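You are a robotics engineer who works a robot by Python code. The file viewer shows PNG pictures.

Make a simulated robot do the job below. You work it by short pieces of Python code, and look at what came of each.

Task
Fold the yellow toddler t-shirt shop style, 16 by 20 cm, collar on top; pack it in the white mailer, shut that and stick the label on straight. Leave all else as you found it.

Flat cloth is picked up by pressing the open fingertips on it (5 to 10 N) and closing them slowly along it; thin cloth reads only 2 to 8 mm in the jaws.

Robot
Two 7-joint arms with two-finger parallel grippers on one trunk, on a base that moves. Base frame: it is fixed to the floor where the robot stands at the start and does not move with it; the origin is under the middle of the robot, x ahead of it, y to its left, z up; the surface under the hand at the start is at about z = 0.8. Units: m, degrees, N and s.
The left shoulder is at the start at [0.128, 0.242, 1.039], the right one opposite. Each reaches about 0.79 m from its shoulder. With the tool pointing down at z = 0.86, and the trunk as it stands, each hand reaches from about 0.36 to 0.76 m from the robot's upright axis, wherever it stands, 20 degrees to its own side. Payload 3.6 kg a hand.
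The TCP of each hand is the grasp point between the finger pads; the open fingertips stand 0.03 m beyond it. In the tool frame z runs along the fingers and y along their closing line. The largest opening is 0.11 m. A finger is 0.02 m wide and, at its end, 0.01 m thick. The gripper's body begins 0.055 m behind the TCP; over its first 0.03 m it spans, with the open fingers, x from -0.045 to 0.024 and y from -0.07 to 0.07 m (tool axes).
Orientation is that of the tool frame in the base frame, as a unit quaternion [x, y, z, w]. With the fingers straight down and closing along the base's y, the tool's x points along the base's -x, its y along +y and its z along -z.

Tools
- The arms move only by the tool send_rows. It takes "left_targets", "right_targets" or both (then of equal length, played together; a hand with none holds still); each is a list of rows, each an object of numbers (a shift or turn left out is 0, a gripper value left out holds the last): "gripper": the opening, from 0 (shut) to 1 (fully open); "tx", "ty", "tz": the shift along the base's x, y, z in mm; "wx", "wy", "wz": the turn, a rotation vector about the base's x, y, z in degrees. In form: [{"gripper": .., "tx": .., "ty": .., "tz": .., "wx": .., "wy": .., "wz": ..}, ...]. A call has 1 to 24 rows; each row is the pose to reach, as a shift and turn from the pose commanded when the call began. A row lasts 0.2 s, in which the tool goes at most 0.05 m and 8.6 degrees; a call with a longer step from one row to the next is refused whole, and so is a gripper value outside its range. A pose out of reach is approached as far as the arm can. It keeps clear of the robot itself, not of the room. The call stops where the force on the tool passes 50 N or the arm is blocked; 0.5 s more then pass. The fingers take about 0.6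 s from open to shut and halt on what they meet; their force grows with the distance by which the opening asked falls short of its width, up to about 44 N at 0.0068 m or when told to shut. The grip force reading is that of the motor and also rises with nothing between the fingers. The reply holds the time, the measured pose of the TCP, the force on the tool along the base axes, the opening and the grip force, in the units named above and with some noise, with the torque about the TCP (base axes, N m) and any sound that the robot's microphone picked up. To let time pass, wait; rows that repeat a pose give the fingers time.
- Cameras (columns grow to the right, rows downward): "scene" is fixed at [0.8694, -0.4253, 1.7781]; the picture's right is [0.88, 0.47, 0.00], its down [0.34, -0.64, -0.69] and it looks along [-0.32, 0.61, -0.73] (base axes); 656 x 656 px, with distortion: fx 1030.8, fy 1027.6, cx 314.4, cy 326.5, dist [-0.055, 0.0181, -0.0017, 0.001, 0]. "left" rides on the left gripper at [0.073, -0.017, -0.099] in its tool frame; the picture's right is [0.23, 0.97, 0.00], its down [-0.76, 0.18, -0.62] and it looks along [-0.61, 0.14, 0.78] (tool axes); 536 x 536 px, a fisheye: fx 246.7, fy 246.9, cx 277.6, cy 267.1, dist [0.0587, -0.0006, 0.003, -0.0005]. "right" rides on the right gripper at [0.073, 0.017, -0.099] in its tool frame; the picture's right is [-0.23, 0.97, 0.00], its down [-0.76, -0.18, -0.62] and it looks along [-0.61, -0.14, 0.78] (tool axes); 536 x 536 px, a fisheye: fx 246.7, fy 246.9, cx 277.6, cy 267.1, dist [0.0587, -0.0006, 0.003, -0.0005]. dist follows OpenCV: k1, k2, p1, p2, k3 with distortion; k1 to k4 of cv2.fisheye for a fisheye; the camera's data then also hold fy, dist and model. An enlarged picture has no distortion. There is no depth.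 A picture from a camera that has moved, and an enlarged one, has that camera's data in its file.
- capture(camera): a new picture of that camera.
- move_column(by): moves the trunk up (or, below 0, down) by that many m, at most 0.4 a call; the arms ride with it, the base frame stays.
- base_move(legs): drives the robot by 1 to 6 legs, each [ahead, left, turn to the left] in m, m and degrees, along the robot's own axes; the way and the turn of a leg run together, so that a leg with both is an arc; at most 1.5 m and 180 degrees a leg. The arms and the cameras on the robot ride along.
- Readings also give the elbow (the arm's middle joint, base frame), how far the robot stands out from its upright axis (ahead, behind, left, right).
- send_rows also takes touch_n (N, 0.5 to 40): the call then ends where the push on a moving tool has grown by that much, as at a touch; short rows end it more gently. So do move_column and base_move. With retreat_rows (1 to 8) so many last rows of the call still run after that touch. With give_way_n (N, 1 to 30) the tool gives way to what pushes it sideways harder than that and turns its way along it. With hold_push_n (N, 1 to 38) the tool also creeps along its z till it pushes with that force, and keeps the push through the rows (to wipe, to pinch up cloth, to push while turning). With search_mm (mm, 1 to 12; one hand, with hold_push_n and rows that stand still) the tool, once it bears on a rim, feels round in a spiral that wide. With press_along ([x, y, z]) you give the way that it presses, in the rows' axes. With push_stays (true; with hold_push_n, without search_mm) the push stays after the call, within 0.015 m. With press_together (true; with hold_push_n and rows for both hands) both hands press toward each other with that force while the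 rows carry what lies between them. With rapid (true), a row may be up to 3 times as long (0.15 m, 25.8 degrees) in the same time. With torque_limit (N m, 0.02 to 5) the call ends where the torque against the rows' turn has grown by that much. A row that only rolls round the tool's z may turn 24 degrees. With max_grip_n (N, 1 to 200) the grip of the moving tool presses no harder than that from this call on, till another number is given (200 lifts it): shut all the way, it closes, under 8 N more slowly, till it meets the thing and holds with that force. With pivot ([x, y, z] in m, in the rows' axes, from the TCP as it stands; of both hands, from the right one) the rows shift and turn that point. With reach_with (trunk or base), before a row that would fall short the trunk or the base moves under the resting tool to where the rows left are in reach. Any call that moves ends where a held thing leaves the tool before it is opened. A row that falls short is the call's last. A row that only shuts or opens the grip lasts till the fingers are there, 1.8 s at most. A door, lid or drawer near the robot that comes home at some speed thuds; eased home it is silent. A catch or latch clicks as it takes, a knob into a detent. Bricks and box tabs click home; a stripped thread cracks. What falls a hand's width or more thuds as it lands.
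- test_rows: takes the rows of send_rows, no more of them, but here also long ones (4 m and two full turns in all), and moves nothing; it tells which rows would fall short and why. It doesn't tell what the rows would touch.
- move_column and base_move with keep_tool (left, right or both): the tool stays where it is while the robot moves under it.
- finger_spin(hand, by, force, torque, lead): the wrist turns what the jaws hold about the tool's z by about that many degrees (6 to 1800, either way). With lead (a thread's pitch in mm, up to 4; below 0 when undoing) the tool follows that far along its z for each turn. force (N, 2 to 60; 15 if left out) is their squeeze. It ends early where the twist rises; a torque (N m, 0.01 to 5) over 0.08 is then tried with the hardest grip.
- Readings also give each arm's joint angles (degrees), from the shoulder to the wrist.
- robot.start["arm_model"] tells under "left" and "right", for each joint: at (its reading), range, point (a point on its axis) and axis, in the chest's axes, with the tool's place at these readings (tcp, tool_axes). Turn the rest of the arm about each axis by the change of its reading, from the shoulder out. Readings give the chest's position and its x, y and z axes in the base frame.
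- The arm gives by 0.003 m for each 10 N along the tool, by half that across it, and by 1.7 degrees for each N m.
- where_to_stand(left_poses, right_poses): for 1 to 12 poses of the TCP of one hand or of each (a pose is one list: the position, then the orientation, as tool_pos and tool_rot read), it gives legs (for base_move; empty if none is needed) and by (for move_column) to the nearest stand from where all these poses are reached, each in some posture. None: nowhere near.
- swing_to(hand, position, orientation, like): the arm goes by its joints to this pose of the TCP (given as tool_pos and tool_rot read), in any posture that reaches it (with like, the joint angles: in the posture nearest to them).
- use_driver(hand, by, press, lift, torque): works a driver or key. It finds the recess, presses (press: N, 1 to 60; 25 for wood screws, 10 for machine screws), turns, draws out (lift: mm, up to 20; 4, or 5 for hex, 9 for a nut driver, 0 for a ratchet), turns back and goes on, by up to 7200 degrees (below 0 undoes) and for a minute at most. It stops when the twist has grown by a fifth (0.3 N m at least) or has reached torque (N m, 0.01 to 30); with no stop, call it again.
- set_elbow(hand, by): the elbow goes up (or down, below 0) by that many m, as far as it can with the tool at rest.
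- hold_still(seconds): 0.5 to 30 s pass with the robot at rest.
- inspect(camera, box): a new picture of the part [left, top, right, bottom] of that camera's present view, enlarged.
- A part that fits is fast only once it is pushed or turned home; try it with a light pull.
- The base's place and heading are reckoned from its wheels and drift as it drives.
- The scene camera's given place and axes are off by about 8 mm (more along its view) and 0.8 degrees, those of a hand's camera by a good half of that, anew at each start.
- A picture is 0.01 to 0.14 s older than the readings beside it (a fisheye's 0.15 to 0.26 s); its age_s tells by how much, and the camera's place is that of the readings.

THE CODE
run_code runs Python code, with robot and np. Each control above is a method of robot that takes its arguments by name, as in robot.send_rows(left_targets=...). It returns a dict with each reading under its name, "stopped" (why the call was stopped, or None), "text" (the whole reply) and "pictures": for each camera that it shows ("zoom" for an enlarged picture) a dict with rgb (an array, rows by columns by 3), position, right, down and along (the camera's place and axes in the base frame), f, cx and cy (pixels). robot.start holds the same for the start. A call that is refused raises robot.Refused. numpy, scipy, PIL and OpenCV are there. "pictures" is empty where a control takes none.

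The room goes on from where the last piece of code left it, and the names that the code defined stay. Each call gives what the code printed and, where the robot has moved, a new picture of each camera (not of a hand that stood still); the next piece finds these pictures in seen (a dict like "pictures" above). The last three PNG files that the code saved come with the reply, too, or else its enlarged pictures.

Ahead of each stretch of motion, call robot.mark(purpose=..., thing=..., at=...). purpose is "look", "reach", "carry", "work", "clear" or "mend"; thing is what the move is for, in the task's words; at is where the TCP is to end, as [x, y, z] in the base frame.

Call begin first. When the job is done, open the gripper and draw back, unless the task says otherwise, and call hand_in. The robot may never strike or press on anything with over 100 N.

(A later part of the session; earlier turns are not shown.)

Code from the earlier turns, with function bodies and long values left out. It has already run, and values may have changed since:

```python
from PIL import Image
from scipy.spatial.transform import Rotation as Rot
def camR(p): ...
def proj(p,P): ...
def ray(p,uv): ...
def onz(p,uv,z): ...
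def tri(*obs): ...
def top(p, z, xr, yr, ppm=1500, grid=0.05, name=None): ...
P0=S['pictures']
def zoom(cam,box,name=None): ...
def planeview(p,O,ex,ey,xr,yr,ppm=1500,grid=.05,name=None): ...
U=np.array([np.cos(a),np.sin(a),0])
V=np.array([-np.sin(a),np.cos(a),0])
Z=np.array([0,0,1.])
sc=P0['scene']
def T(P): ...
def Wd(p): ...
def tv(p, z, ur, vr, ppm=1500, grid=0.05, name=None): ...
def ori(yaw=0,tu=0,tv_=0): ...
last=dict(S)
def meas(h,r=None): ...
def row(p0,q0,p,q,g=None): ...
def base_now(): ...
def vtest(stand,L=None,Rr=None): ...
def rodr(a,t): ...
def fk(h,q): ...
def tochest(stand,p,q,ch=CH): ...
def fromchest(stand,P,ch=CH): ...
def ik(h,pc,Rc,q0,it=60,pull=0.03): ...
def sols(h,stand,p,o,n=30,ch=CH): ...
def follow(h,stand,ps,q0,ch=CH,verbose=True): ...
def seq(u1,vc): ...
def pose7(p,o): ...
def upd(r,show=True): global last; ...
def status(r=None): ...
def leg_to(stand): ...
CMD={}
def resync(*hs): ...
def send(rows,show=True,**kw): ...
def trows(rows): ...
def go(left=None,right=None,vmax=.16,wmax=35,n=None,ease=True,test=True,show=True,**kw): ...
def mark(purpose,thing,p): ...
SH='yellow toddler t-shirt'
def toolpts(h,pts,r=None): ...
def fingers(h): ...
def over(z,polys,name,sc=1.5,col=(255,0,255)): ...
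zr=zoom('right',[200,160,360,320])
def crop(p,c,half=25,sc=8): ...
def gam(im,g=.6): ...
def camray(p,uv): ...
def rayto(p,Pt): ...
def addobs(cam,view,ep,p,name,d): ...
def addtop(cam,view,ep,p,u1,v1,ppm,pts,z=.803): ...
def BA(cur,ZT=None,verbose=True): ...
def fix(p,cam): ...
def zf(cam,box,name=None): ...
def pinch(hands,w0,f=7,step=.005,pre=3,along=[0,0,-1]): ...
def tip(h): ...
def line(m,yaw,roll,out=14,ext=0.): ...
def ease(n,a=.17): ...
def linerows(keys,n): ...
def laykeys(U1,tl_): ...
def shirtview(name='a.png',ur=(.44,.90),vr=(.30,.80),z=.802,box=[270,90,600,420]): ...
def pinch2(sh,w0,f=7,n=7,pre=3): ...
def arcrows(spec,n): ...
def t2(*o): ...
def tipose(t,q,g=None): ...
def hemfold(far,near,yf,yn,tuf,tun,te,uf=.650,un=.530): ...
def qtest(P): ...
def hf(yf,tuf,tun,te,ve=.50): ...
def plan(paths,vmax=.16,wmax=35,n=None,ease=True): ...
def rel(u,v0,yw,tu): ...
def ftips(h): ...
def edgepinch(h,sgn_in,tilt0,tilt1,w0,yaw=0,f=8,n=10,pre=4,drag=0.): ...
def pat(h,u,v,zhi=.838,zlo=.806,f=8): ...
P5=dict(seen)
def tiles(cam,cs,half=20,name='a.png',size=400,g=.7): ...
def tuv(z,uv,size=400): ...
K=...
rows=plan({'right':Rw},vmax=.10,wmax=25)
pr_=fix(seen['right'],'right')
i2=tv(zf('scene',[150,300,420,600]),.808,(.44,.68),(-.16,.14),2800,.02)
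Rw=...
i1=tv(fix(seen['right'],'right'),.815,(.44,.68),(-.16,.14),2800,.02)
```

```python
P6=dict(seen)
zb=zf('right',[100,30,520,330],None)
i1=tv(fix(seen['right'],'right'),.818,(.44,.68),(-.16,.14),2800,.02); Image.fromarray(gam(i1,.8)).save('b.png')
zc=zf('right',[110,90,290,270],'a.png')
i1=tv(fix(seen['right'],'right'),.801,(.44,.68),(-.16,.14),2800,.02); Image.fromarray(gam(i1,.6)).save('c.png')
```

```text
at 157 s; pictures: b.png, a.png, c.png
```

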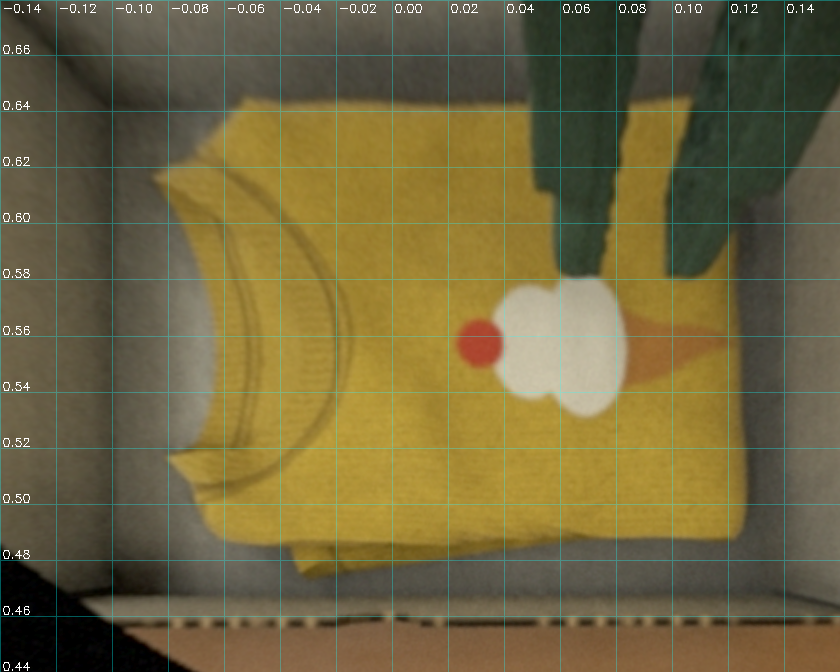

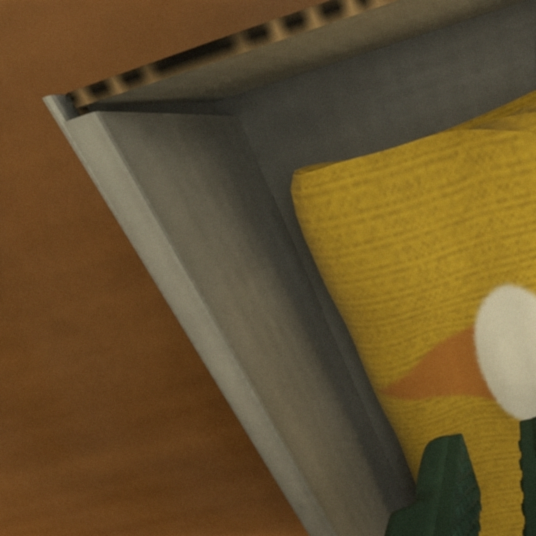

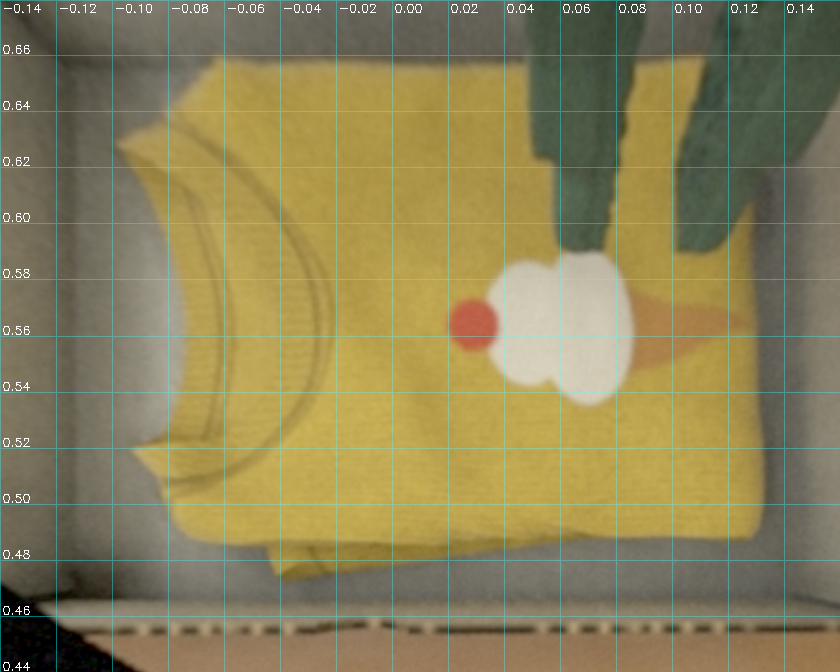

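```python
mark('work',SH,(.562,0.006,.843))
go(right=[tipose((.557,-.035,.868),ori(),.016),tipose((.557,-.008,.832),ori(),.016)],vmax=.1,show=False)
r=go(right=[tipose((.557,-.008,.803),ori())],n=6,ease=False,touch_n=2.5)
p,q=CMD['right'][:2]
go(right=[(p+[.005,.014,-.0005],None)],n=4,show=False)
go(right=[(p+[.005,.014,.03],None),(p+[-.005,-.03,.085],None)],vmax=.12)
def cap(c): return fix(robot.capture(camera=c)['pictures'][c],c)
i1=tv(cap('right'),.818,(.44,.68),(-.16,.14),2800,.02); Image.fromarray(gam(i1,.8)).save('b.png')
```

```text
t=160.4 stop=stopped in row 6 (right hand): the force on the tool changed by as much as was asked; the commanded pose now lies on the row's line, as far along as the tool got
  L p=[0.4893 0.3092 0.9861] z=[-0.  0. -1.] y=[ 1.   -0.02 -0.  ] F=[-0.  -0.4  0.2] w=0.0329 gf=0.1
  R p=[ 0.5561 -0.009   0.843 ] z=[ 0.01 -0.   -1.  ] y=[-0.  1. -0.] F=[ 0.5 -0.6  2.4] w=0.0163 gf=0.1
  | right joints allow a turn about the tool's z of: [330.0, -30.0]
  | stopped in row 6 (right hand): the force on the tool changed by as much as was asked; the commanded pose now lies on the row's line, as far along as the tool got
t=163.4 stop=None
  L p=[0.4895 0.3093 0.9859] z=[-0.  0. -1.] y=[ 1.   -0.02 -0.  ] F=[ 0.1 -0.4  0.1] w=0.0329 gf=0.2
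  R p=[ 0.5512 -0.0394  0.9276] z=[ 0.  0. -1.] y=[0. 1. 0.] F=[-0.   0.2 -0.4] w=0.0163 gf=0.0
  | right joints allow a turn about the tool's z of: [340.0, -30.0]
at 163 s; pictures: scene, right, b.png
```

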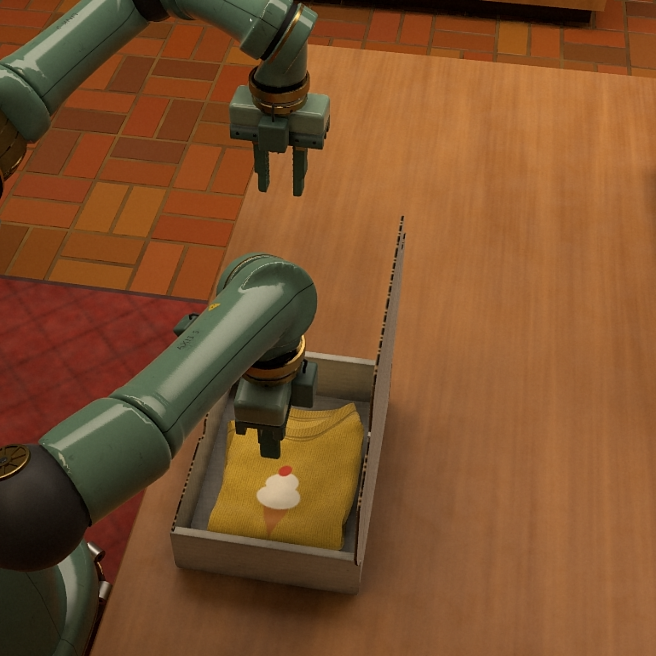

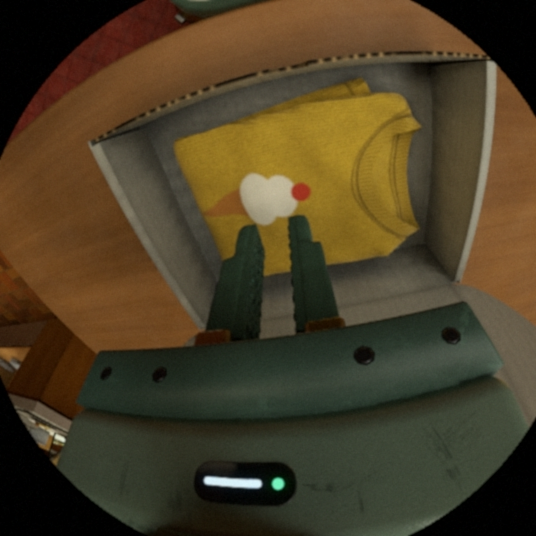

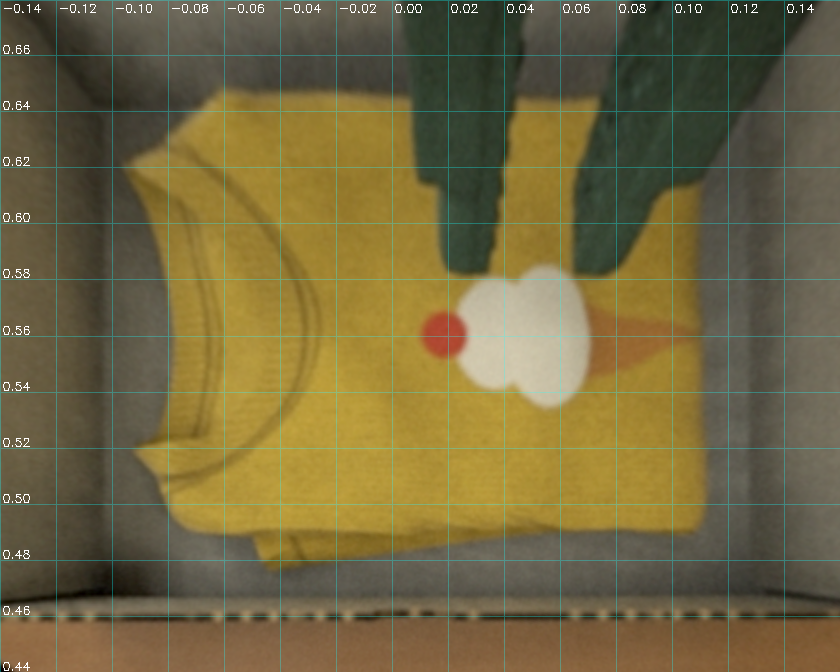

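```python
def lidview(p,name=None,u=.654,g=.7):
    im=gam(planeview(p,U*u,-V,Z,(-0.22,0.24),(0.84,1.16),2000,.02),g)
    if name: Image.fromarray(im).save(name)
    return im
lidview(fix(P5['right'],'right'),'a.png')
lidview(fix(zr,'right') if False else fix(P0['right'],'right'),'b.png')
z1=zf('scene',[340,190,460,310]); z2=zf('scene',[310,400,470,580],'c.png')
sc_=fix(sc,'scene')
# lid edge points seen edge-on: intersect with plane u
def onu(p,uv,u):
    d=ray(p,uv); return T(p['position']+d*(u-p['position']@U)/(d@U))
def onv(p,uv,v):
    d=ray(p,uv); return T(p['position']+d*(v-p['position']@V)/(d@V))
print('top far corner',onv(sc_,(402.5,216),.105)); print('left flap top corner',onv(sc_,(405,233),.172))
print('right crease end',onv(sc_,(368.5,436),-.132))
```

```text
top far corner [0.6557 0.105  1.1111]
left flap top corner [0.6562 0.172  1.03  ]
right crease end [ 0.6566 -0.132   1.0605]
at 163 s; pictures: a.png, b.png, c.png
```

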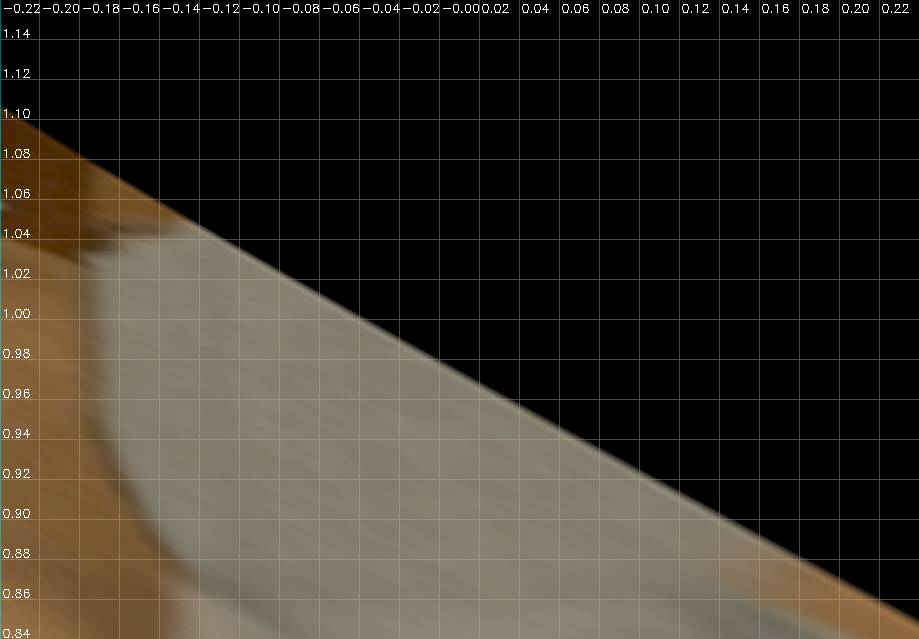

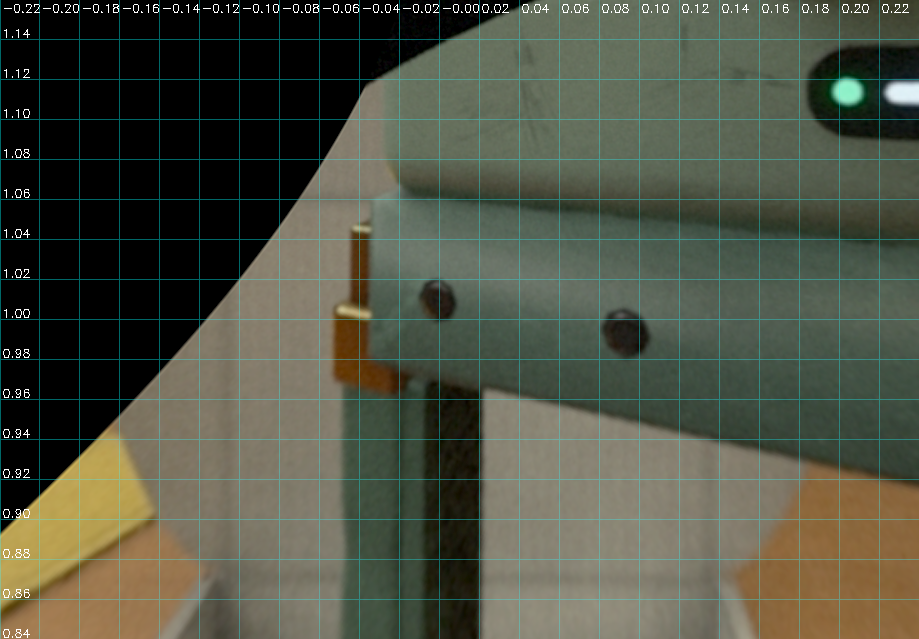

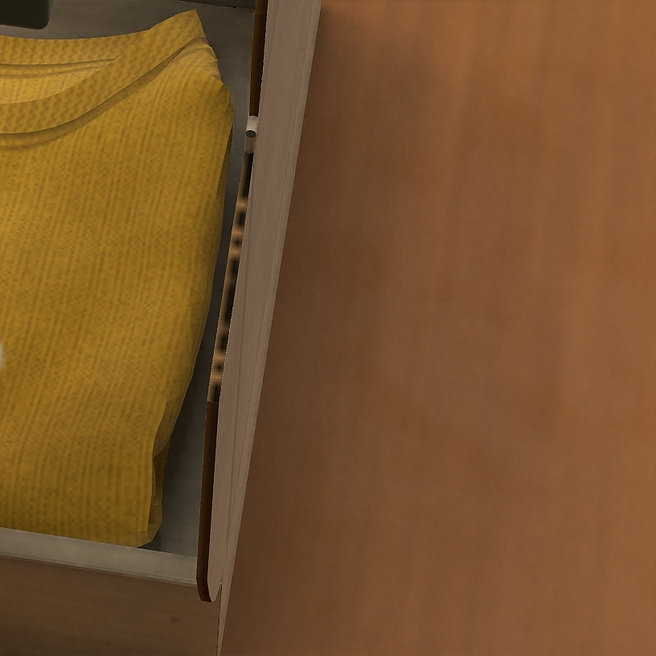

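```python
LIDU=.656; HV={'left':.110,'right':-.127}
def fork(h,ang,r=.040,z=1.0,tilt=20,back=0.,g=None,du=0.):
    s=1 if h=='left' else -1
    Q=Rot.from_euler('z',s*ang,degrees=True); q=Q*ori(-90,0,-s*tilt)
    t=np.array([LIDU+du,HV[h],z])+Q.apply([0,s*r,0])
    return (t-q.apply([0,0,.03+back]),q,g)
P={'right':[((.54,-.14,1.02),ori(-45,0,10)),((.56,-.21,1.10),ori(-90,0,20)),fork('right',0,back=.07),fork('right',0)]+[fork('right',a) for a in(30,60,90,105,120,130)],
   'left':[((.53,.27,1.05),ori(-90,0,-10)),((.58,.21,1.10),ori(-90,0,-20)),fork('left',0,back=.07),fork('left',0)]+[fork('left',a) for a in(30,60,90,105,120,130)]}
for h in P: print(h,[np.round(x[0],3) for x in P[h]])
print(qtest(P))
```

```text
right [array([ 0.54, -0.14,  1.02]), array([ 0.56, -0.21,  1.1 ]), array([ 0.656, -0.201,  1.094]), array([ 0.656, -0.177,  1.028]), array([ 0.631, -0.171,  1.028]), array([ 0.612, -0.152,  1.028]), array([ 0.606, -0.127,  1.028]), array([ 0.607, -0.114,  1.028]), array([ 0.612, -0.102,  1.028]), array([ 0.617, -0.095,  1.028])]
left [array([0.53, 0.27, 1.05]), array([0.58, 0.21, 1.1 ]), array([0.656, 0.184, 1.094]), array([0.656, 0.16 , 1.028]), array([0.631, 0.154, 1.028]), array([0.612, 0.135, 1.028]), array([0.606, 0.11 , 1.028]), array([0.607, 0.097, 1.028]), array([0.612, 0.085, 1.028]), array([0.617, 0.078, 1.028])]
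left hand would fall short: row 2 (row 2: joint 5 at its end (1 is at the shoulder); short by 0.016 m and 2.0 degrees; the last pose is in reach with the trunk moved by -0.05 m; with reach_with the robot looks for a place from which the rows are in reach)
right hand would fall short: row 7, 8, 9, 10 (row 7: joint 7 at its end (1 is at the shoulder); short by 0.015 m and 182.0 degrees; another posture of the arm reaches the last pose; with reach_with the robot looks for a place from which the rows are in reach)
at 163 s; pictures: scene
```

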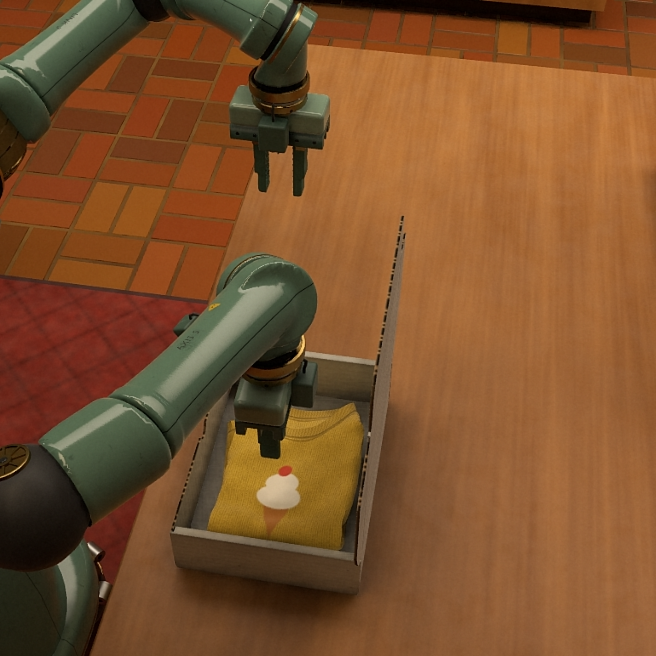

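```python
def chest_now():
    u,v,h=base_now(); x,y,hd=last['robot x, y, heading']; Q=Rot.from_euler('z',-hd,degrees=True)
    return (Q.apply(np.array(last['chest position'])-[x,y,0]), Q.as_matrix()@np.array(last['chest axes']).T)
def fol(h,w): 
    print(h,last[h+'_joint angles']); return follow(h,base_now(),[(CMD[h][0],CMD[h][1])]+[x[:2] for x in w],last[h+'_joint angles'],chest_now())
fol('right',P['right']); fol('left',P['left']);
```

```text
right [126.7, 14.4, -101.9, 86.8, -102.5, 101.3, -141.7]
   [ 0.551 -0.039  0.928] [ 128   14 -103   86 -102  101 -142] err 0.000 0.0 elbow [ 0.42 -0.3   1.14]
   [ 0.54 -0.14  1.02] [ 133   35  -94   95  -99  110 -109] err 0.000 0.0 elbow [ 0.38 -0.41  1.15]
   [ 0.56 -0.21  1.1 ] [137  42 -90  81 -97 121 -84] err 0.000 0.0 elbow [ 0.35 -0.44  1.16]
   [ 0.656 -0.201  1.094] [ 135   23  -99   45  -98  125 -106] err 0.000 0.0 elbow [ 0.4  -0.35  1.17]
   [ 0.656 -0.177  1.028] [128  27 -95  58 -97 112 -92] err 0.000 0.0 elbow [ 0.4  -0.37  1.13]
   [ 0.631 -0.171  1.028] [ 128   35  -90   80 -103  102  -45] err 0.000 0.0 elbow [ 0.39 -0.41  1.13]
   [ 0.612 -0.152  1.028] [ 131   35  -92   91 -111  100   -4] err 0.000 0.0 elbow [ 0.38 -0.41  1.14]
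   [ 0.606 -0.127  1.028] [ 135   28  -97   91 -116  104   30] err 0.000 0.0 elbow [ 0.39 -0.37  1.17]
   [ 0.607 -0.114  1.028] [ 138   22 -101   88 -116  107   44] err 0.000 0.0 elbow [ 0.39 -0.34  1.18]
   [ 0.612 -0.102  1.028] [ 139   16 -105   81 -115  110   56] err 0.000 0.0 elbow [ 0.4  -0.31  1.19]
   [ 0.617 -0.095  1.028] [ 140   12 -107   76 -114  113   62] err 0.000 0.0 elbow [ 0.4  -0.29  1.19]
left [135.8, 63.1, -99.5, 110.0, 151.4, -125.3, 0.3]
   [0.49  0.309 0.986] [ 136   63  -99  109  152 -126    1] err 0.000 0.0 elbow [0.28 0.5  1.11]
   [0.53 0.27 1.05] [ 137   53  -94   94  161 -127   -1] err 0.000 0.0 elbow [0.31 0.47 1.14]
   [0.58 0.21 1.1 ] [ 131   40  -82   74  162 -130    1] err 0.011 3.4 elbow [0.36 0.41 1.14]
   [0.656 0.184 1.094] [ 126   22  -74   45  159 -139   -5] err 0.000 0.0 elbow [0.41 0.32 1.14]
   [0.656 0.16  1.028] [ 117   26  -71   58  147 -128   -6] err 0.000 0.0 elbow [0.42 0.34 1.09]
   [0.631 0.154 1.028] [ 118   34  -74   79  137 -114   26] err 0.000 0.0 elbow [0.4  0.38 1.09]
   [0.612 0.135 1.028] [ 123   35  -80   91  129 -110   63] err 0.000 0.0 elbow [0.39 0.39 1.11]
   [0.606 0.11  1.028] [ 129   28  -89   91  128 -112  100] err 0.000 0.0 elbow [0.4  0.35 1.14]
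   [0.607 0.097 1.028] [ 132   23  -94   88  130 -114  116] err 0.000 0.0 elbow [0.4  0.33 1.16]
   [0.612 0.085 1.028] [ 136   17  -99   81  135 -116  130] err 0.000 0.0 elbow [0.4  0.3  1.18]
   [0.617 0.078 1.028] [ 137   13 -103   76  138 -117  138] err 0.000 0.0 elbow [0.4  0.27 1.18]
at 163 s; pictures: none, as the robot has not moved
```

```python
MB='white mailer'
Rw=[((.54,-.11,.995),ori(-35,0,8),.026),((.57,-.215,1.05),ori(-80,0,18),.026),((.635,-.238,1.06),ori(-90,0,20)),fork('right',0,r=.088,z=1.025)]
Lw=[((.52,.30,1.005),ori(-90,0,-5),.026),((.58,.26,1.04),ori(-90,0,-14),.026),((.635,.225,1.055),ori(-90,0,-20)),fork('left',0,r=.088,z=1.025)]
mark('reach',MB,Rw[-1][0])
go(left=Lw,right=Rw,vmax=.16)
zoom('left',[170,130,420,380],'a.png'); zoom('right',[140,110,400,370],'b.png');
```

```text
t=167.4 stop=None
  L p=[0.6565 0.2078 1.0534] z=[ 0.   -0.34 -0.94] y=[1. 0. 0.] F=[ 0.1 -0.4 -0.1] w=0.0268 gf=0.0
  R p=[ 0.6567 -0.2262  1.0529] z=[ 0.    0.35 -0.94] y=[ 1. -0.  0.] F=[-0.  -0.8  0.9] w=0.0262 gf=0.0
  | left joints allow a turn about the tool's z of: [180.0, -190.0]
  | right joints allow a turn about the tool's z of: [280.0, -70.0]
at 167 s; pictures: scene, right, left, a.png, b.png
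```

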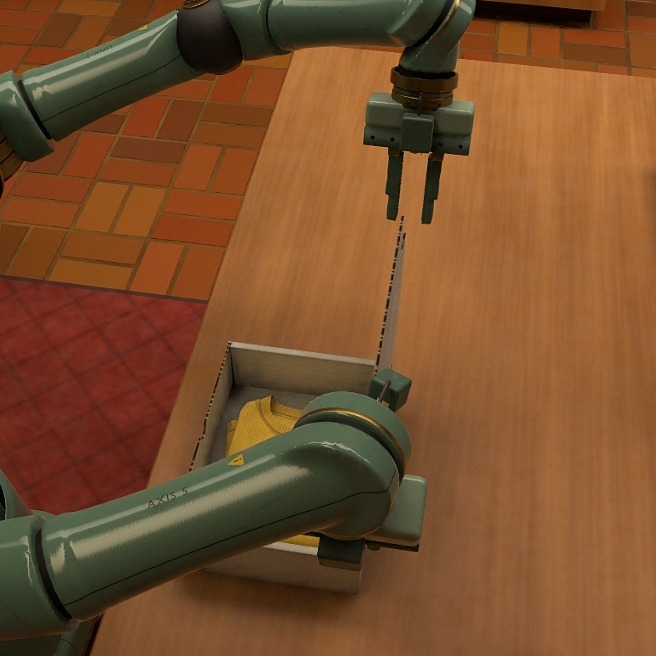

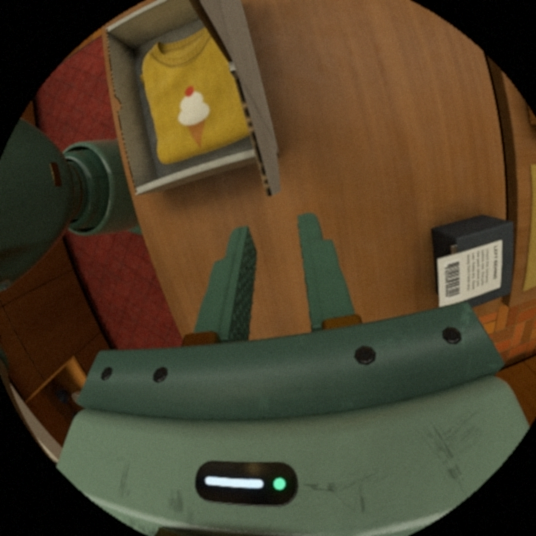

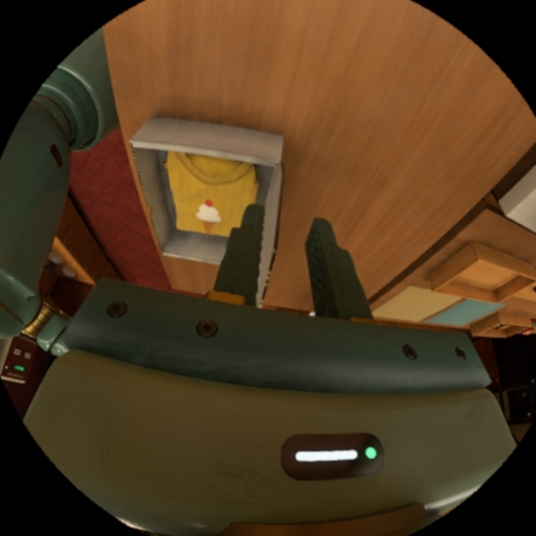

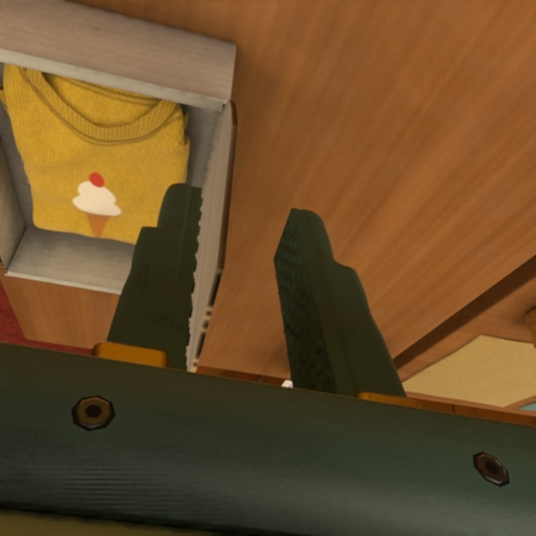

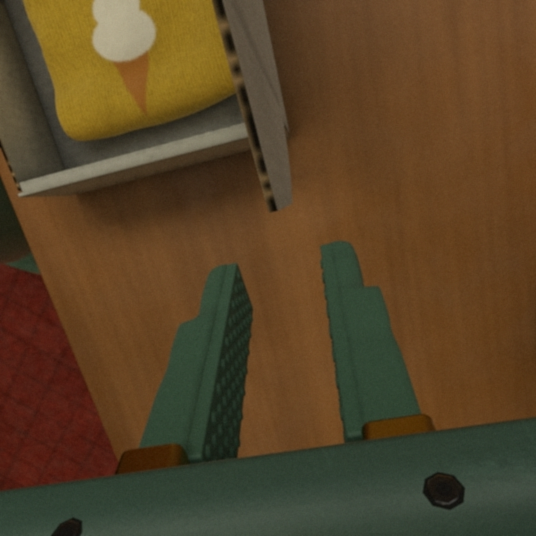

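```python
P7=dict(seen)
za=zf('left',[170,130,420,380]); zb=zf('right',[140,110,400,370])
print('R corner',onv(zb,(275,211),-.189),T(onz(zb,(275,211),1.036)))
print('L edge',onv(za,(220,272),.172),onv(za,(229,180),.170),onv(za,(235,108),.15))
zlab=zoom('right',[415,195,535,315],'a.png'); ZL7=zlab
zoom('left',[235,150,335,320],'b.png');
```

```text
R corner [ 0.6916 -0.189   1.334 ] [ 0.6594 -0.1947  1.036 ]
L edge [0.6558 0.172  1.027 ] [0.6553 0.17   0.9771] [0.6564 0.15   0.8984]
at 167 s; pictures: a.png, b.png
```

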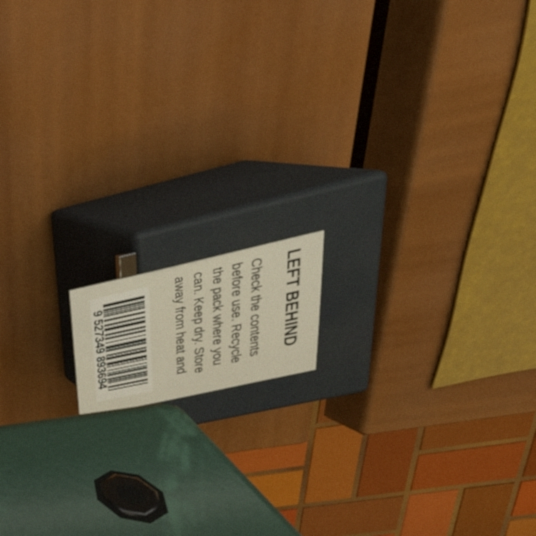

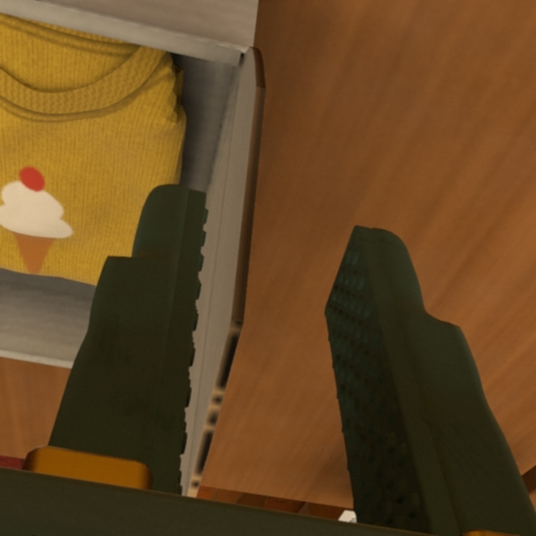

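```python
HV={'left':.112,'right':-.131}; DU={'left':0.,'right':.0025}
def fk_(h,a,**k): return fork(h,a,du=DU[h],**k)
mark('reach',MB,fk_('right',0)[0])
go(left=[fk_('left',0,r=.055,z=1.008,g=.02),fk_('left',0,g=.0065)],right=[fk_('right',0,r=.055,z=1.008,g=.02),fk_('right',0,g=.0065)],vmax=.05)
def turnflaps(a0,a1,n,hands=('left','right'),**k):
    rows={h:[fk_(h,a0+(a1-a0)*s,**k) for s in ease(n)] for h in hands}
    t=trows(rows); assert 'every row' in t,t
    return send(rows)
mark('work',MB,fk_('right',95)[0])
r=turnflaps(0,95,17)
print(last['left_wrist_torque'],last['right_wrist_torque'])
zoom('left',[150,110,420,380],'a.png'); zoom('right',[140,90,420,370],'b.png');
```

```text
t=169.5 stop=None
  L p=[0.6563 0.162  1.0284] z=[-0.   -0.34 -0.94] y=[ 1.  0. -0.] F=[ 0.  -0.3  0.3] w=0.0070 gf=0.0
  R p=[ 0.659  -0.1818  1.0271] z=[ 0.    0.34 -0.94] y=[ 1. -0. -0.] F=[-0.1 -1.   0.8] w=0.0070 gf=0.1
  | left joints allow a turn about the tool's z of: [190.0, -200.0]
  | right joints allow a turn about the tool's z of: [270.0, -80.0]
t=173.3 stop=None
  L p=[0.606  0.1089 1.0281] z=[ 0.34  0.04 -0.94] y=[-0.09  1.    0.01] F=[ 0.2  3.7 -0.5] w=0.0058 gf=1.3
  R p=[ 0.6087 -0.1291  1.0274] z=[ 0.34 -0.03 -0.94] y=[-0.1 -1.   0. ] F=[-0.  -3.8  0.5] w=0.0069 gf=1.5
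  | left joints allow a turn about the tool's z of: [310.0, -100.0]
  | right joints allow a turn about the tool's z of: [160.0, -210.0]
[0.02, 0.1, 0.06] [-0.01, -0.07, -0.02]
at 174 s; pictures: scene, right, left, a.png, b.png
```

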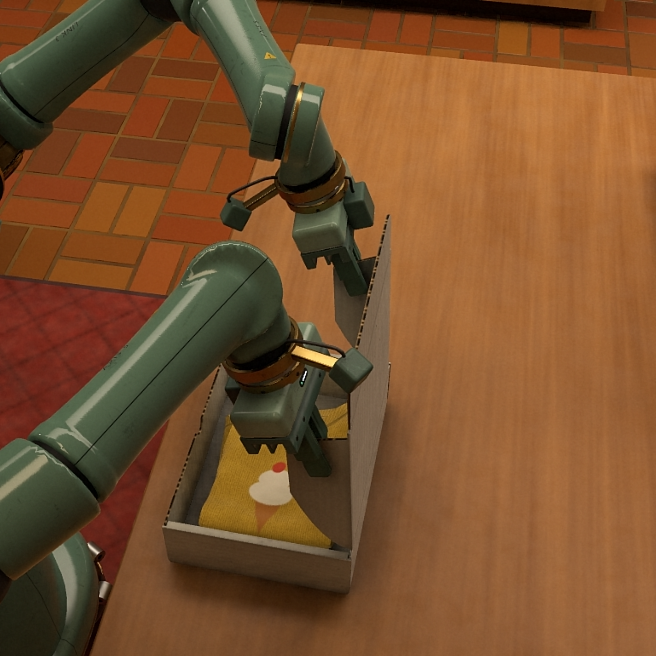

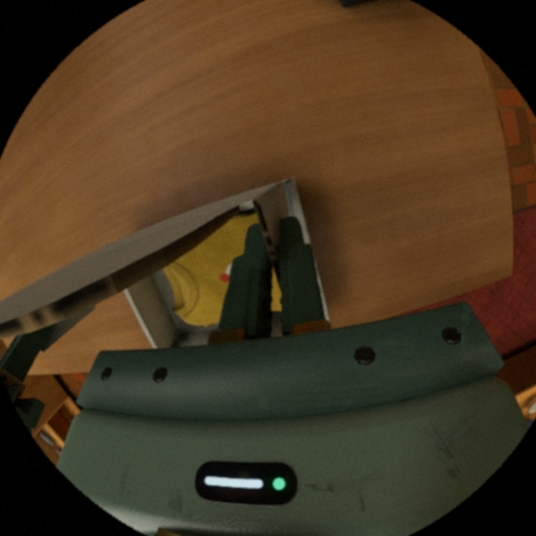

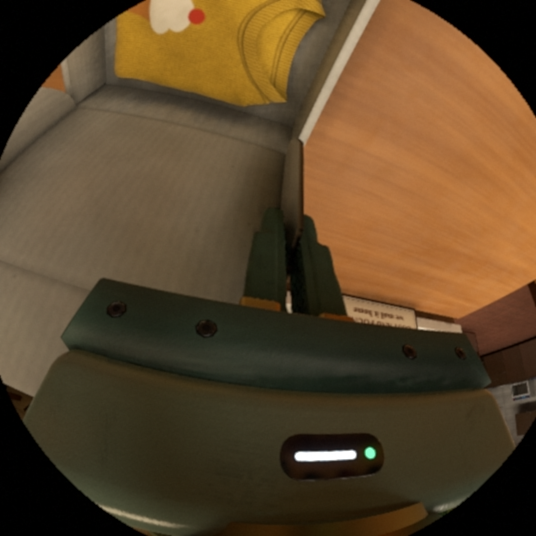

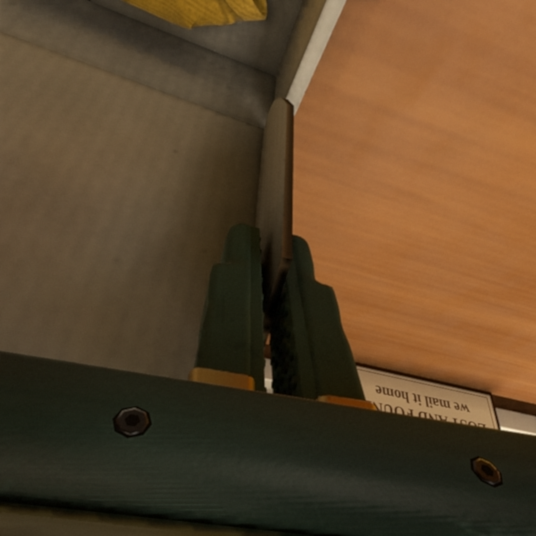

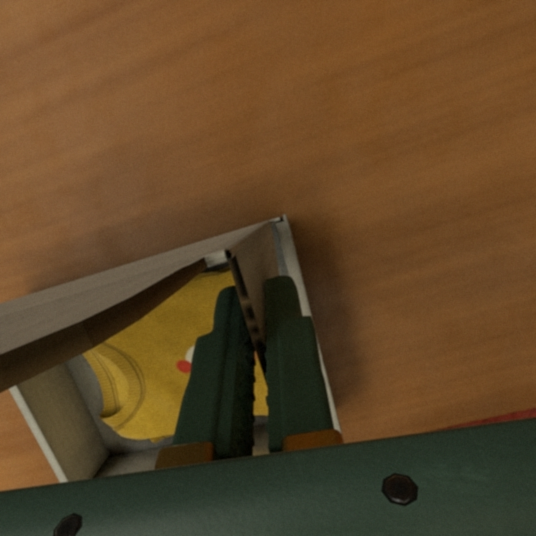

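```python
def boxpose(show=True):
    z=tiles('scene',[(165,525),(350,558)],22,'c.png'); return z
zs_=boxpose()
za=zf('left',[150,110,420,380]); zb=zf('right',[140,90,420,370])
s0=fix(seen['scene'],'scene')
print('FR',T(onz(s0,(163.5,524.5),.868)),'FRbottom',T(onz(s0,(169,560),.797)),'BRbottom',T(onz(s0,(348,592),.797)))
print('R: BR',T(onz(zb,(286,215),.868)),' crease end',T(onz(zb,(228,256),1.06)))
print('L: BL',T(onz(za,(296,112),.868)))
print('top corner',onv(s0,(388,215),.105))
```

```text
FR [ 0.4529 -0.1365  0.868 ] FRbottom [ 0.4515 -0.1369  0.797 ] BRbottom [ 0.6474 -0.141   0.797 ]
R: BR [ 0.6477 -0.149   0.868 ]  crease end [ 0.638  -0.1357  1.06  ]
L: BL [0.635  0.1282 0.868 ]
top corner [0.6414 0.105  1.1102]
at 174 s; pictures: c.png
```

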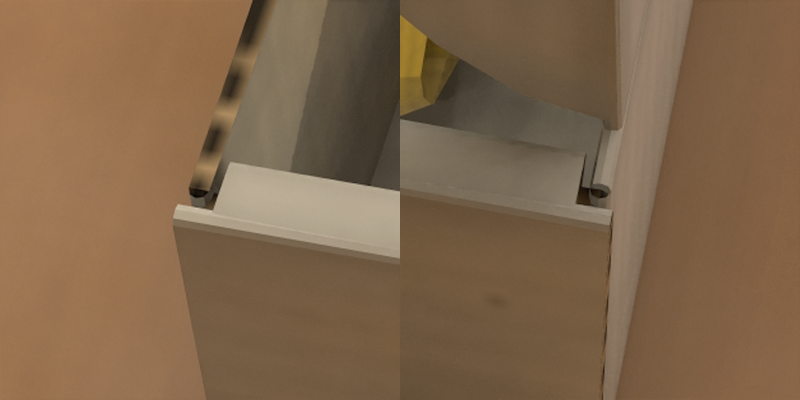

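```python
mark('work',MB,CMD['right'][0])
send({h:[(CMD[h][0]+[-.0002*i,0,0],CMD[h][1],w) for i,w in enumerate((.014,.022,.03,.038,.046,.046))] for h in('left','right')})
za=zf('left',[150,80,450,380],'a.png'); zb=zf('right',[140,90,420,370],'b.png')
```

```text
t=175.1 stop=None
  L p=[0.6055 0.1073 1.0283] z=[ 0.34  0.03 -0.94] y=[-0.09  1.    0.  ] F=[-0.3  1.3  0.8] w=0.0459 gf=0.9
  R p=[ 0.6081 -0.1276  1.0277] z=[ 0.34 -0.03 -0.94] y=[-0.09 -1.   -0.  ] F=[ 0.3 -1.   0.8] w=0.0457 gf=0.5
  | left joints allow a turn about the tool's z of: [310.0, -100.0]
  | right joints allow a turn about the tool's z of: [160.0, -210.0]
at 175 s; pictures: scene, right, left, a.png, b.png
```

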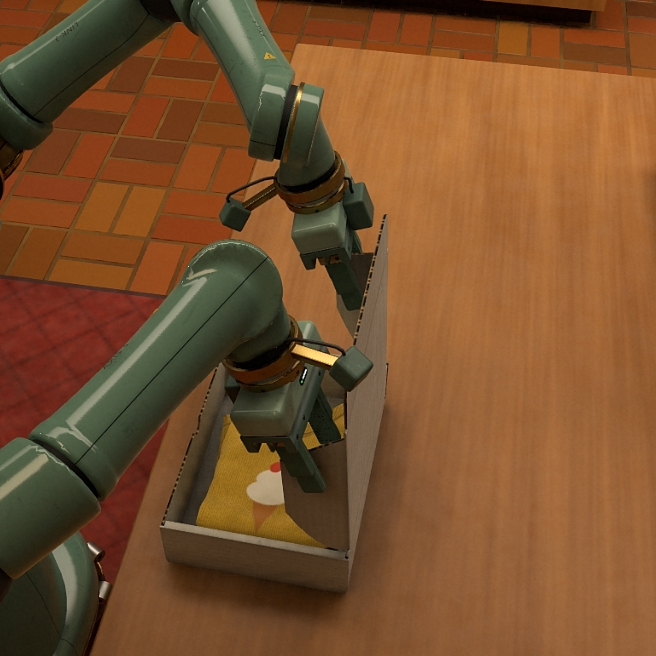

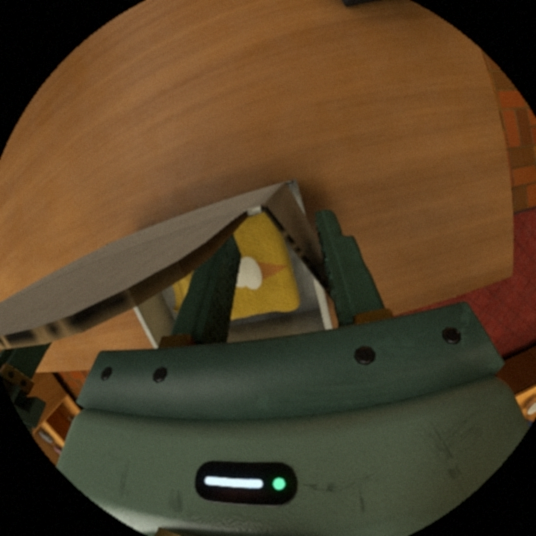

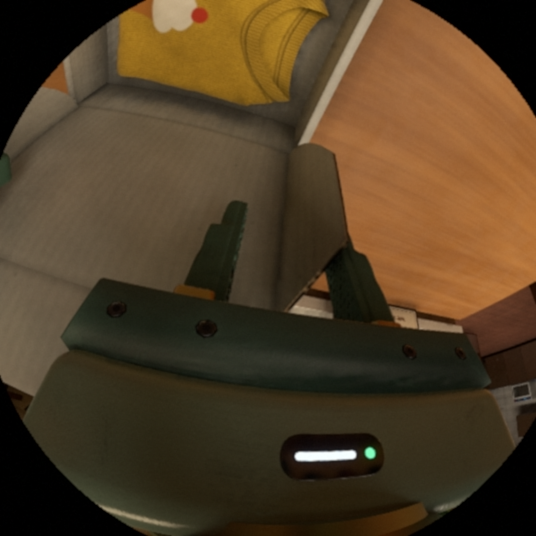

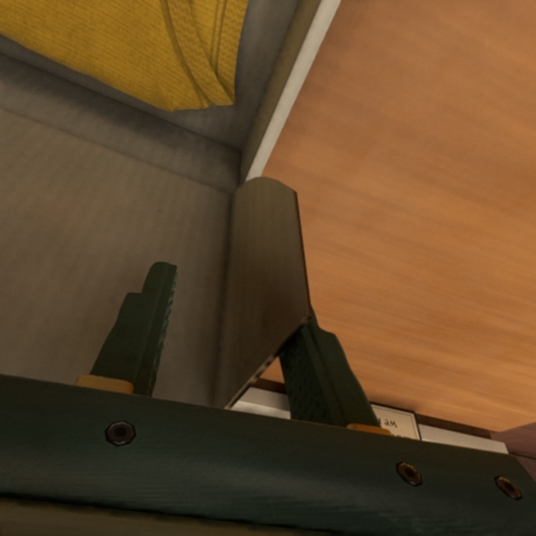

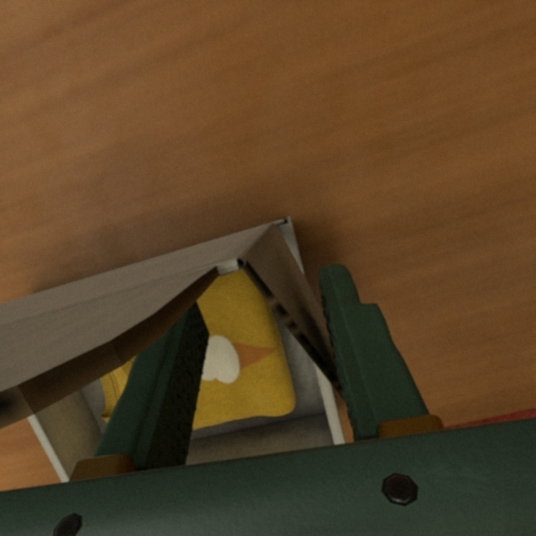

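```python
print('L corner',T(onz(za,(308,320),1.036)),' R root',T(onz(zb,(243,262),1.053)),T(onz(zb,(335,385),1.038)))
s0=fix(seen['scene'],'scene'); print('FR',T(onz(s0,(160.5,524),.868)),'BRbottom',T(onz(s0,(346,592),.797)),'top',onv(s0,(385,214),.105))
HU,HZ=.642,.868
def sq(h,phi,v,s=.155,d=.035,tilt=80,roll=0.,g=None,rad=0.):
    c,sn=np.cos(np.radians(phi)),np.sin(np.radians(phi)); s=s-rad
    t=(HU-s*c-d*sn,v,HZ+s*sn-d*c)
    q=ori(0,0,-tilt) if h=='left' else ori(-180,0,tilt)
    return tipose(t,Rot.from_rotvec(np.radians([0,-roll,0]))*q,g)
P={}
for h,sg,v0 in(('left',1,.112),('right',-1,-.131)):
    p,q=CMD[h][:2]
    P[h]=[(p+[0,sg*.012,0],q),(p+[-.015,sg*.03,.055],q),sq(h,88,v0+sg*.09,tilt=45,s=.19),sq(h,88,v0+sg*.05),sq(h,88,v0)]+[sq(h,ph,v0) for ph in(70,50,35,22)]+[sq(h,22,v0+sg*.03)]
print(qtest(P)); fol('left',P['left']); fol('right',P['right']);
```

```text
L corner [0.5755 0.1233 1.036 ]  R root [ 0.6352 -0.1356  1.053 ] [ 0.5923 -0.1484  1.038 ]
FR [ 0.4497 -0.1365  0.868 ] BRbottom [ 0.6454 -0.1413  0.797 ] top [0.6383 0.105  1.111 ]
every row is in reach
left [146.2, 23.9, -113.0, 91.1, 133.4, -91.4, 93.4]
   [0.605 0.108 1.028] [ 137   26 -100   91  130 -104  101] err 0.000 0.0 elbow [0.39 0.34 1.18]
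   [0.605 0.12  1.028] [ 131   29  -91   92  129 -112  104] err 0.000 0.0 elbow [0.39 0.36 1.15]
   [0.59  0.138 1.083] [ 137   30  -90   90  138 -119  105] err 0.000 0.0 elbow [0.38 0.36 1.18]
   [0.6   0.223 1.078] [ 110   45  -59   73  162 -120   80] err 0.000 0.0 elbow [0.37 0.44 1.06]
   [0.602 0.192 1.027] [  72   35  -17   81  153 -106   71] err 0.000 0.0 elbow [0.36 0.4  0.91]
   [0.602 0.142 1.027] [  70   26  -13   85  143 -106   77] err 0.000 0.0 elbow [0.37 0.36 0.89]
   [0.556 0.142 1.007] [  61   29  -10   98  143 -102   78] err 0.000 0.0 elbow [0.34 0.38 0.86]
   [0.516 0.142 0.969] [ 50  32  -8 108 142 -97  75] err 0.000 0.0 elbow [0.3  0.39 0.83]
   [0.495 0.142 0.933] [ 42  33  -7 112 140 -95  70] err 0.000 0.0 elbow [0.26 0.4  0.81]
   [0.485 0.142 0.899] [ 36  33  -7 112 139 -94  64] err 0.000 0.0 elbow [0.24 0.4  0.8 ]
   [0.485 0.172 0.899] [ 35  37  -4 110 145 -97  63] err 0.000 0.0 elbow [0.23 0.42 0.8 ]
right [132.5, 27.1, -93.9, 91.0, -121.8, 109.2, 33.5]
   [ 0.607 -0.127  1.028] [ 135   27  -97   90 -118  107   34] err 0.000 0.0 elbow [ 0.39 -0.36  1.17]
   [ 0.607 -0.139  1.028] [ 137   28  -99   91 -116  105   34] err 0.000 0.0 elbow [ 0.39 -0.37  1.17]
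   [ 0.592 -0.157  1.083] [ 143   30  -98   89 -114  111   27] err 0.000 0.0 elbow [ 0.37 -0.38  1.2 ]
   [ 0.6   -0.242  1.078] [122  49 -79  73 -83 109  -1] err 0.000 0.0 elbow [ 0.35 -0.47  1.1 ]
   [ 0.602 -0.211  1.027] [ 92  53 -61  81 -52  82  -4] err 0.000 0.0 elbow [ 0.33 -0.49  0.99]
   [ 0.602 -0.161  1.027] [ 92  49 -61  85 -53  74   3] err 0.000 0.0 elbow [ 0.35 -0.47  0.99]
   [ 0.556 -0.161  1.007] [ 86  56 -59  99 -50  67   5] err 0.000 0.0 elbow [ 0.32 -0.5   0.98]
   [ 0.516 -0.161  0.969] [ 77  62 -58 109 -48  60   3] err 0.000 0.0 elbow [ 0.28 -0.52  0.96]
   [ 0.495 -0.161  0.933] [ 70  65 -57 112 -47  57  -1] err 0.000 0.0 elbow [ 0.26 -0.52  0.95]
   [ 0.485 -0.161  0.899] [ 65  65 -57 113 -47  56  -6] err 0.000 0.0 elbow [ 0.26 -0.52  0.94]
   [ 0.485 -0.191  0.899] [ 63  68 -55 110 -45  61 -11] err 0.000 0.0 elbow [ 0.24 -0.53  0.95]
at 175 s; pictures: scene
```

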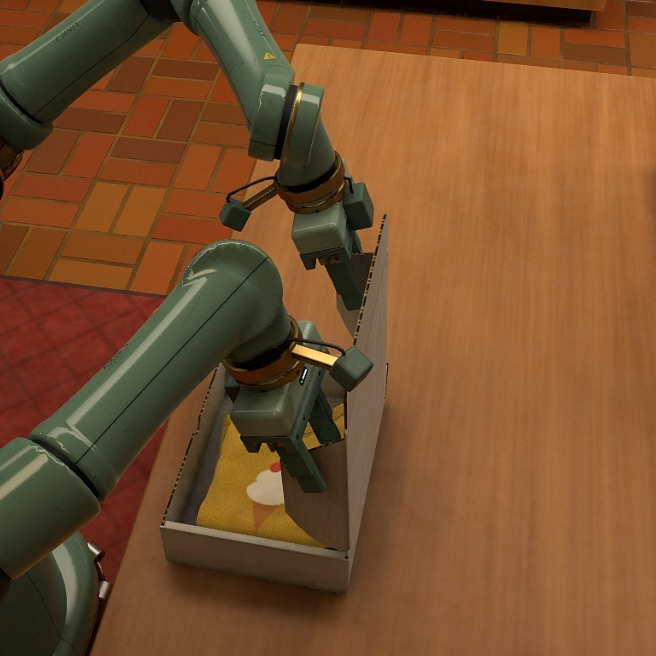

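```python
def sq(h,phi,v,s=.155,d=.035,g=None,rad=0.,tilt=None):
    c,sn=np.cos(np.radians(phi)),np.sin(np.radians(phi)); s=s-rad
    t=np.array((HU-s*c-d*sn,v,HZ+s*sn-d*c))
    if h=='left': q=ori(-90,0,-(tilt or 48)); off=q.apply([-.0095,0,.03])
    else: q=ori(-180,0,tilt or 80); off=q.apply([0,-.007,.03])
    return (t-off,q,g)
print(sq('right',88,-.131)[1].apply([0,-1,0]),sq('left',88,.112)[1].apply([-1,0,0]))
P={}
for h,sg,v0 in(('left',1,.112),('right',-1,-.131)):
    p,q=CMD[h][:2]
    P[h]=[(p+[0,sg*.012,0],q),(p+[-.015,sg*.03,.055],q),sq(h,88,v0+sg*.08,tilt=35,s=.2),sq(h,88,v0+sg*.05),sq(h,88,v0)]+[sq(h,ph,v0) for ph in(70,50,35,22)]+[sq(h,22,v0+sg*.03)]
print(qtest(P)); fol('left',P['left']);
```

```text
[-0.      0.1736  0.9848] [ 0.     -0.6691  0.7431]
every row is in reach
left [146.2, 23.9, -113.0, 91.1, 133.4, -91.4, 93.4]
   [0.605 0.108 1.028] [ 137   26 -100   91  130 -104  101] err 0.000 0.0 elbow [0.39 0.34 1.18]
   [0.605 0.12  1.028] [ 131   29  -91   92  129 -112  104] err 0.000 0.0 elbow [0.39 0.36 1.15]
   [0.59  0.138 1.083] [ 137   30  -90   90  138 -119  105] err 0.000 0.0 elbow [0.38 0.36 1.18]
   [0.6   0.217 1.086] [ 116   42  -62   71  161 -128   -2] err 0.000 0.0 elbow [0.38 0.42 1.09]
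   [0.602 0.191 1.035] [  98   43  -48   79  152 -114  -10] err 0.000 0.0 elbow [0.37 0.43 1.01]
   [0.602 0.141 1.035] [  96   37  -46   82  146 -111   -5] err 0.000 0.0 elbow [0.39 0.4  1.  ]
   [0.556 0.141 1.015] [  90   43  -44   97  144 -105   -3] err 0.000 0.0 elbow [0.36 0.43 0.98]
   [0.516 0.141 0.977] [ 82  50 -43 109 140 -97  -4] err 0.000 0.0 elbow [0.33 0.46 0.96]
   [0.495 0.141 0.941] [ 75  53 -42 115 136 -92  -7] err 0.000 0.0 elbow [0.31 0.47 0.95]
   [0.485 0.141 0.907] [ 69  55 -42 118 131 -87 -11] err 0.000 0.0 elbow [0.3  0.47 0.93]
   [0.485 0.171 0.907] [ 67  59 -40 117 136 -89 -16] err 0.000 0.0 elbow [0.28 0.49 0.94]
at 175 s; pictures: scene
```

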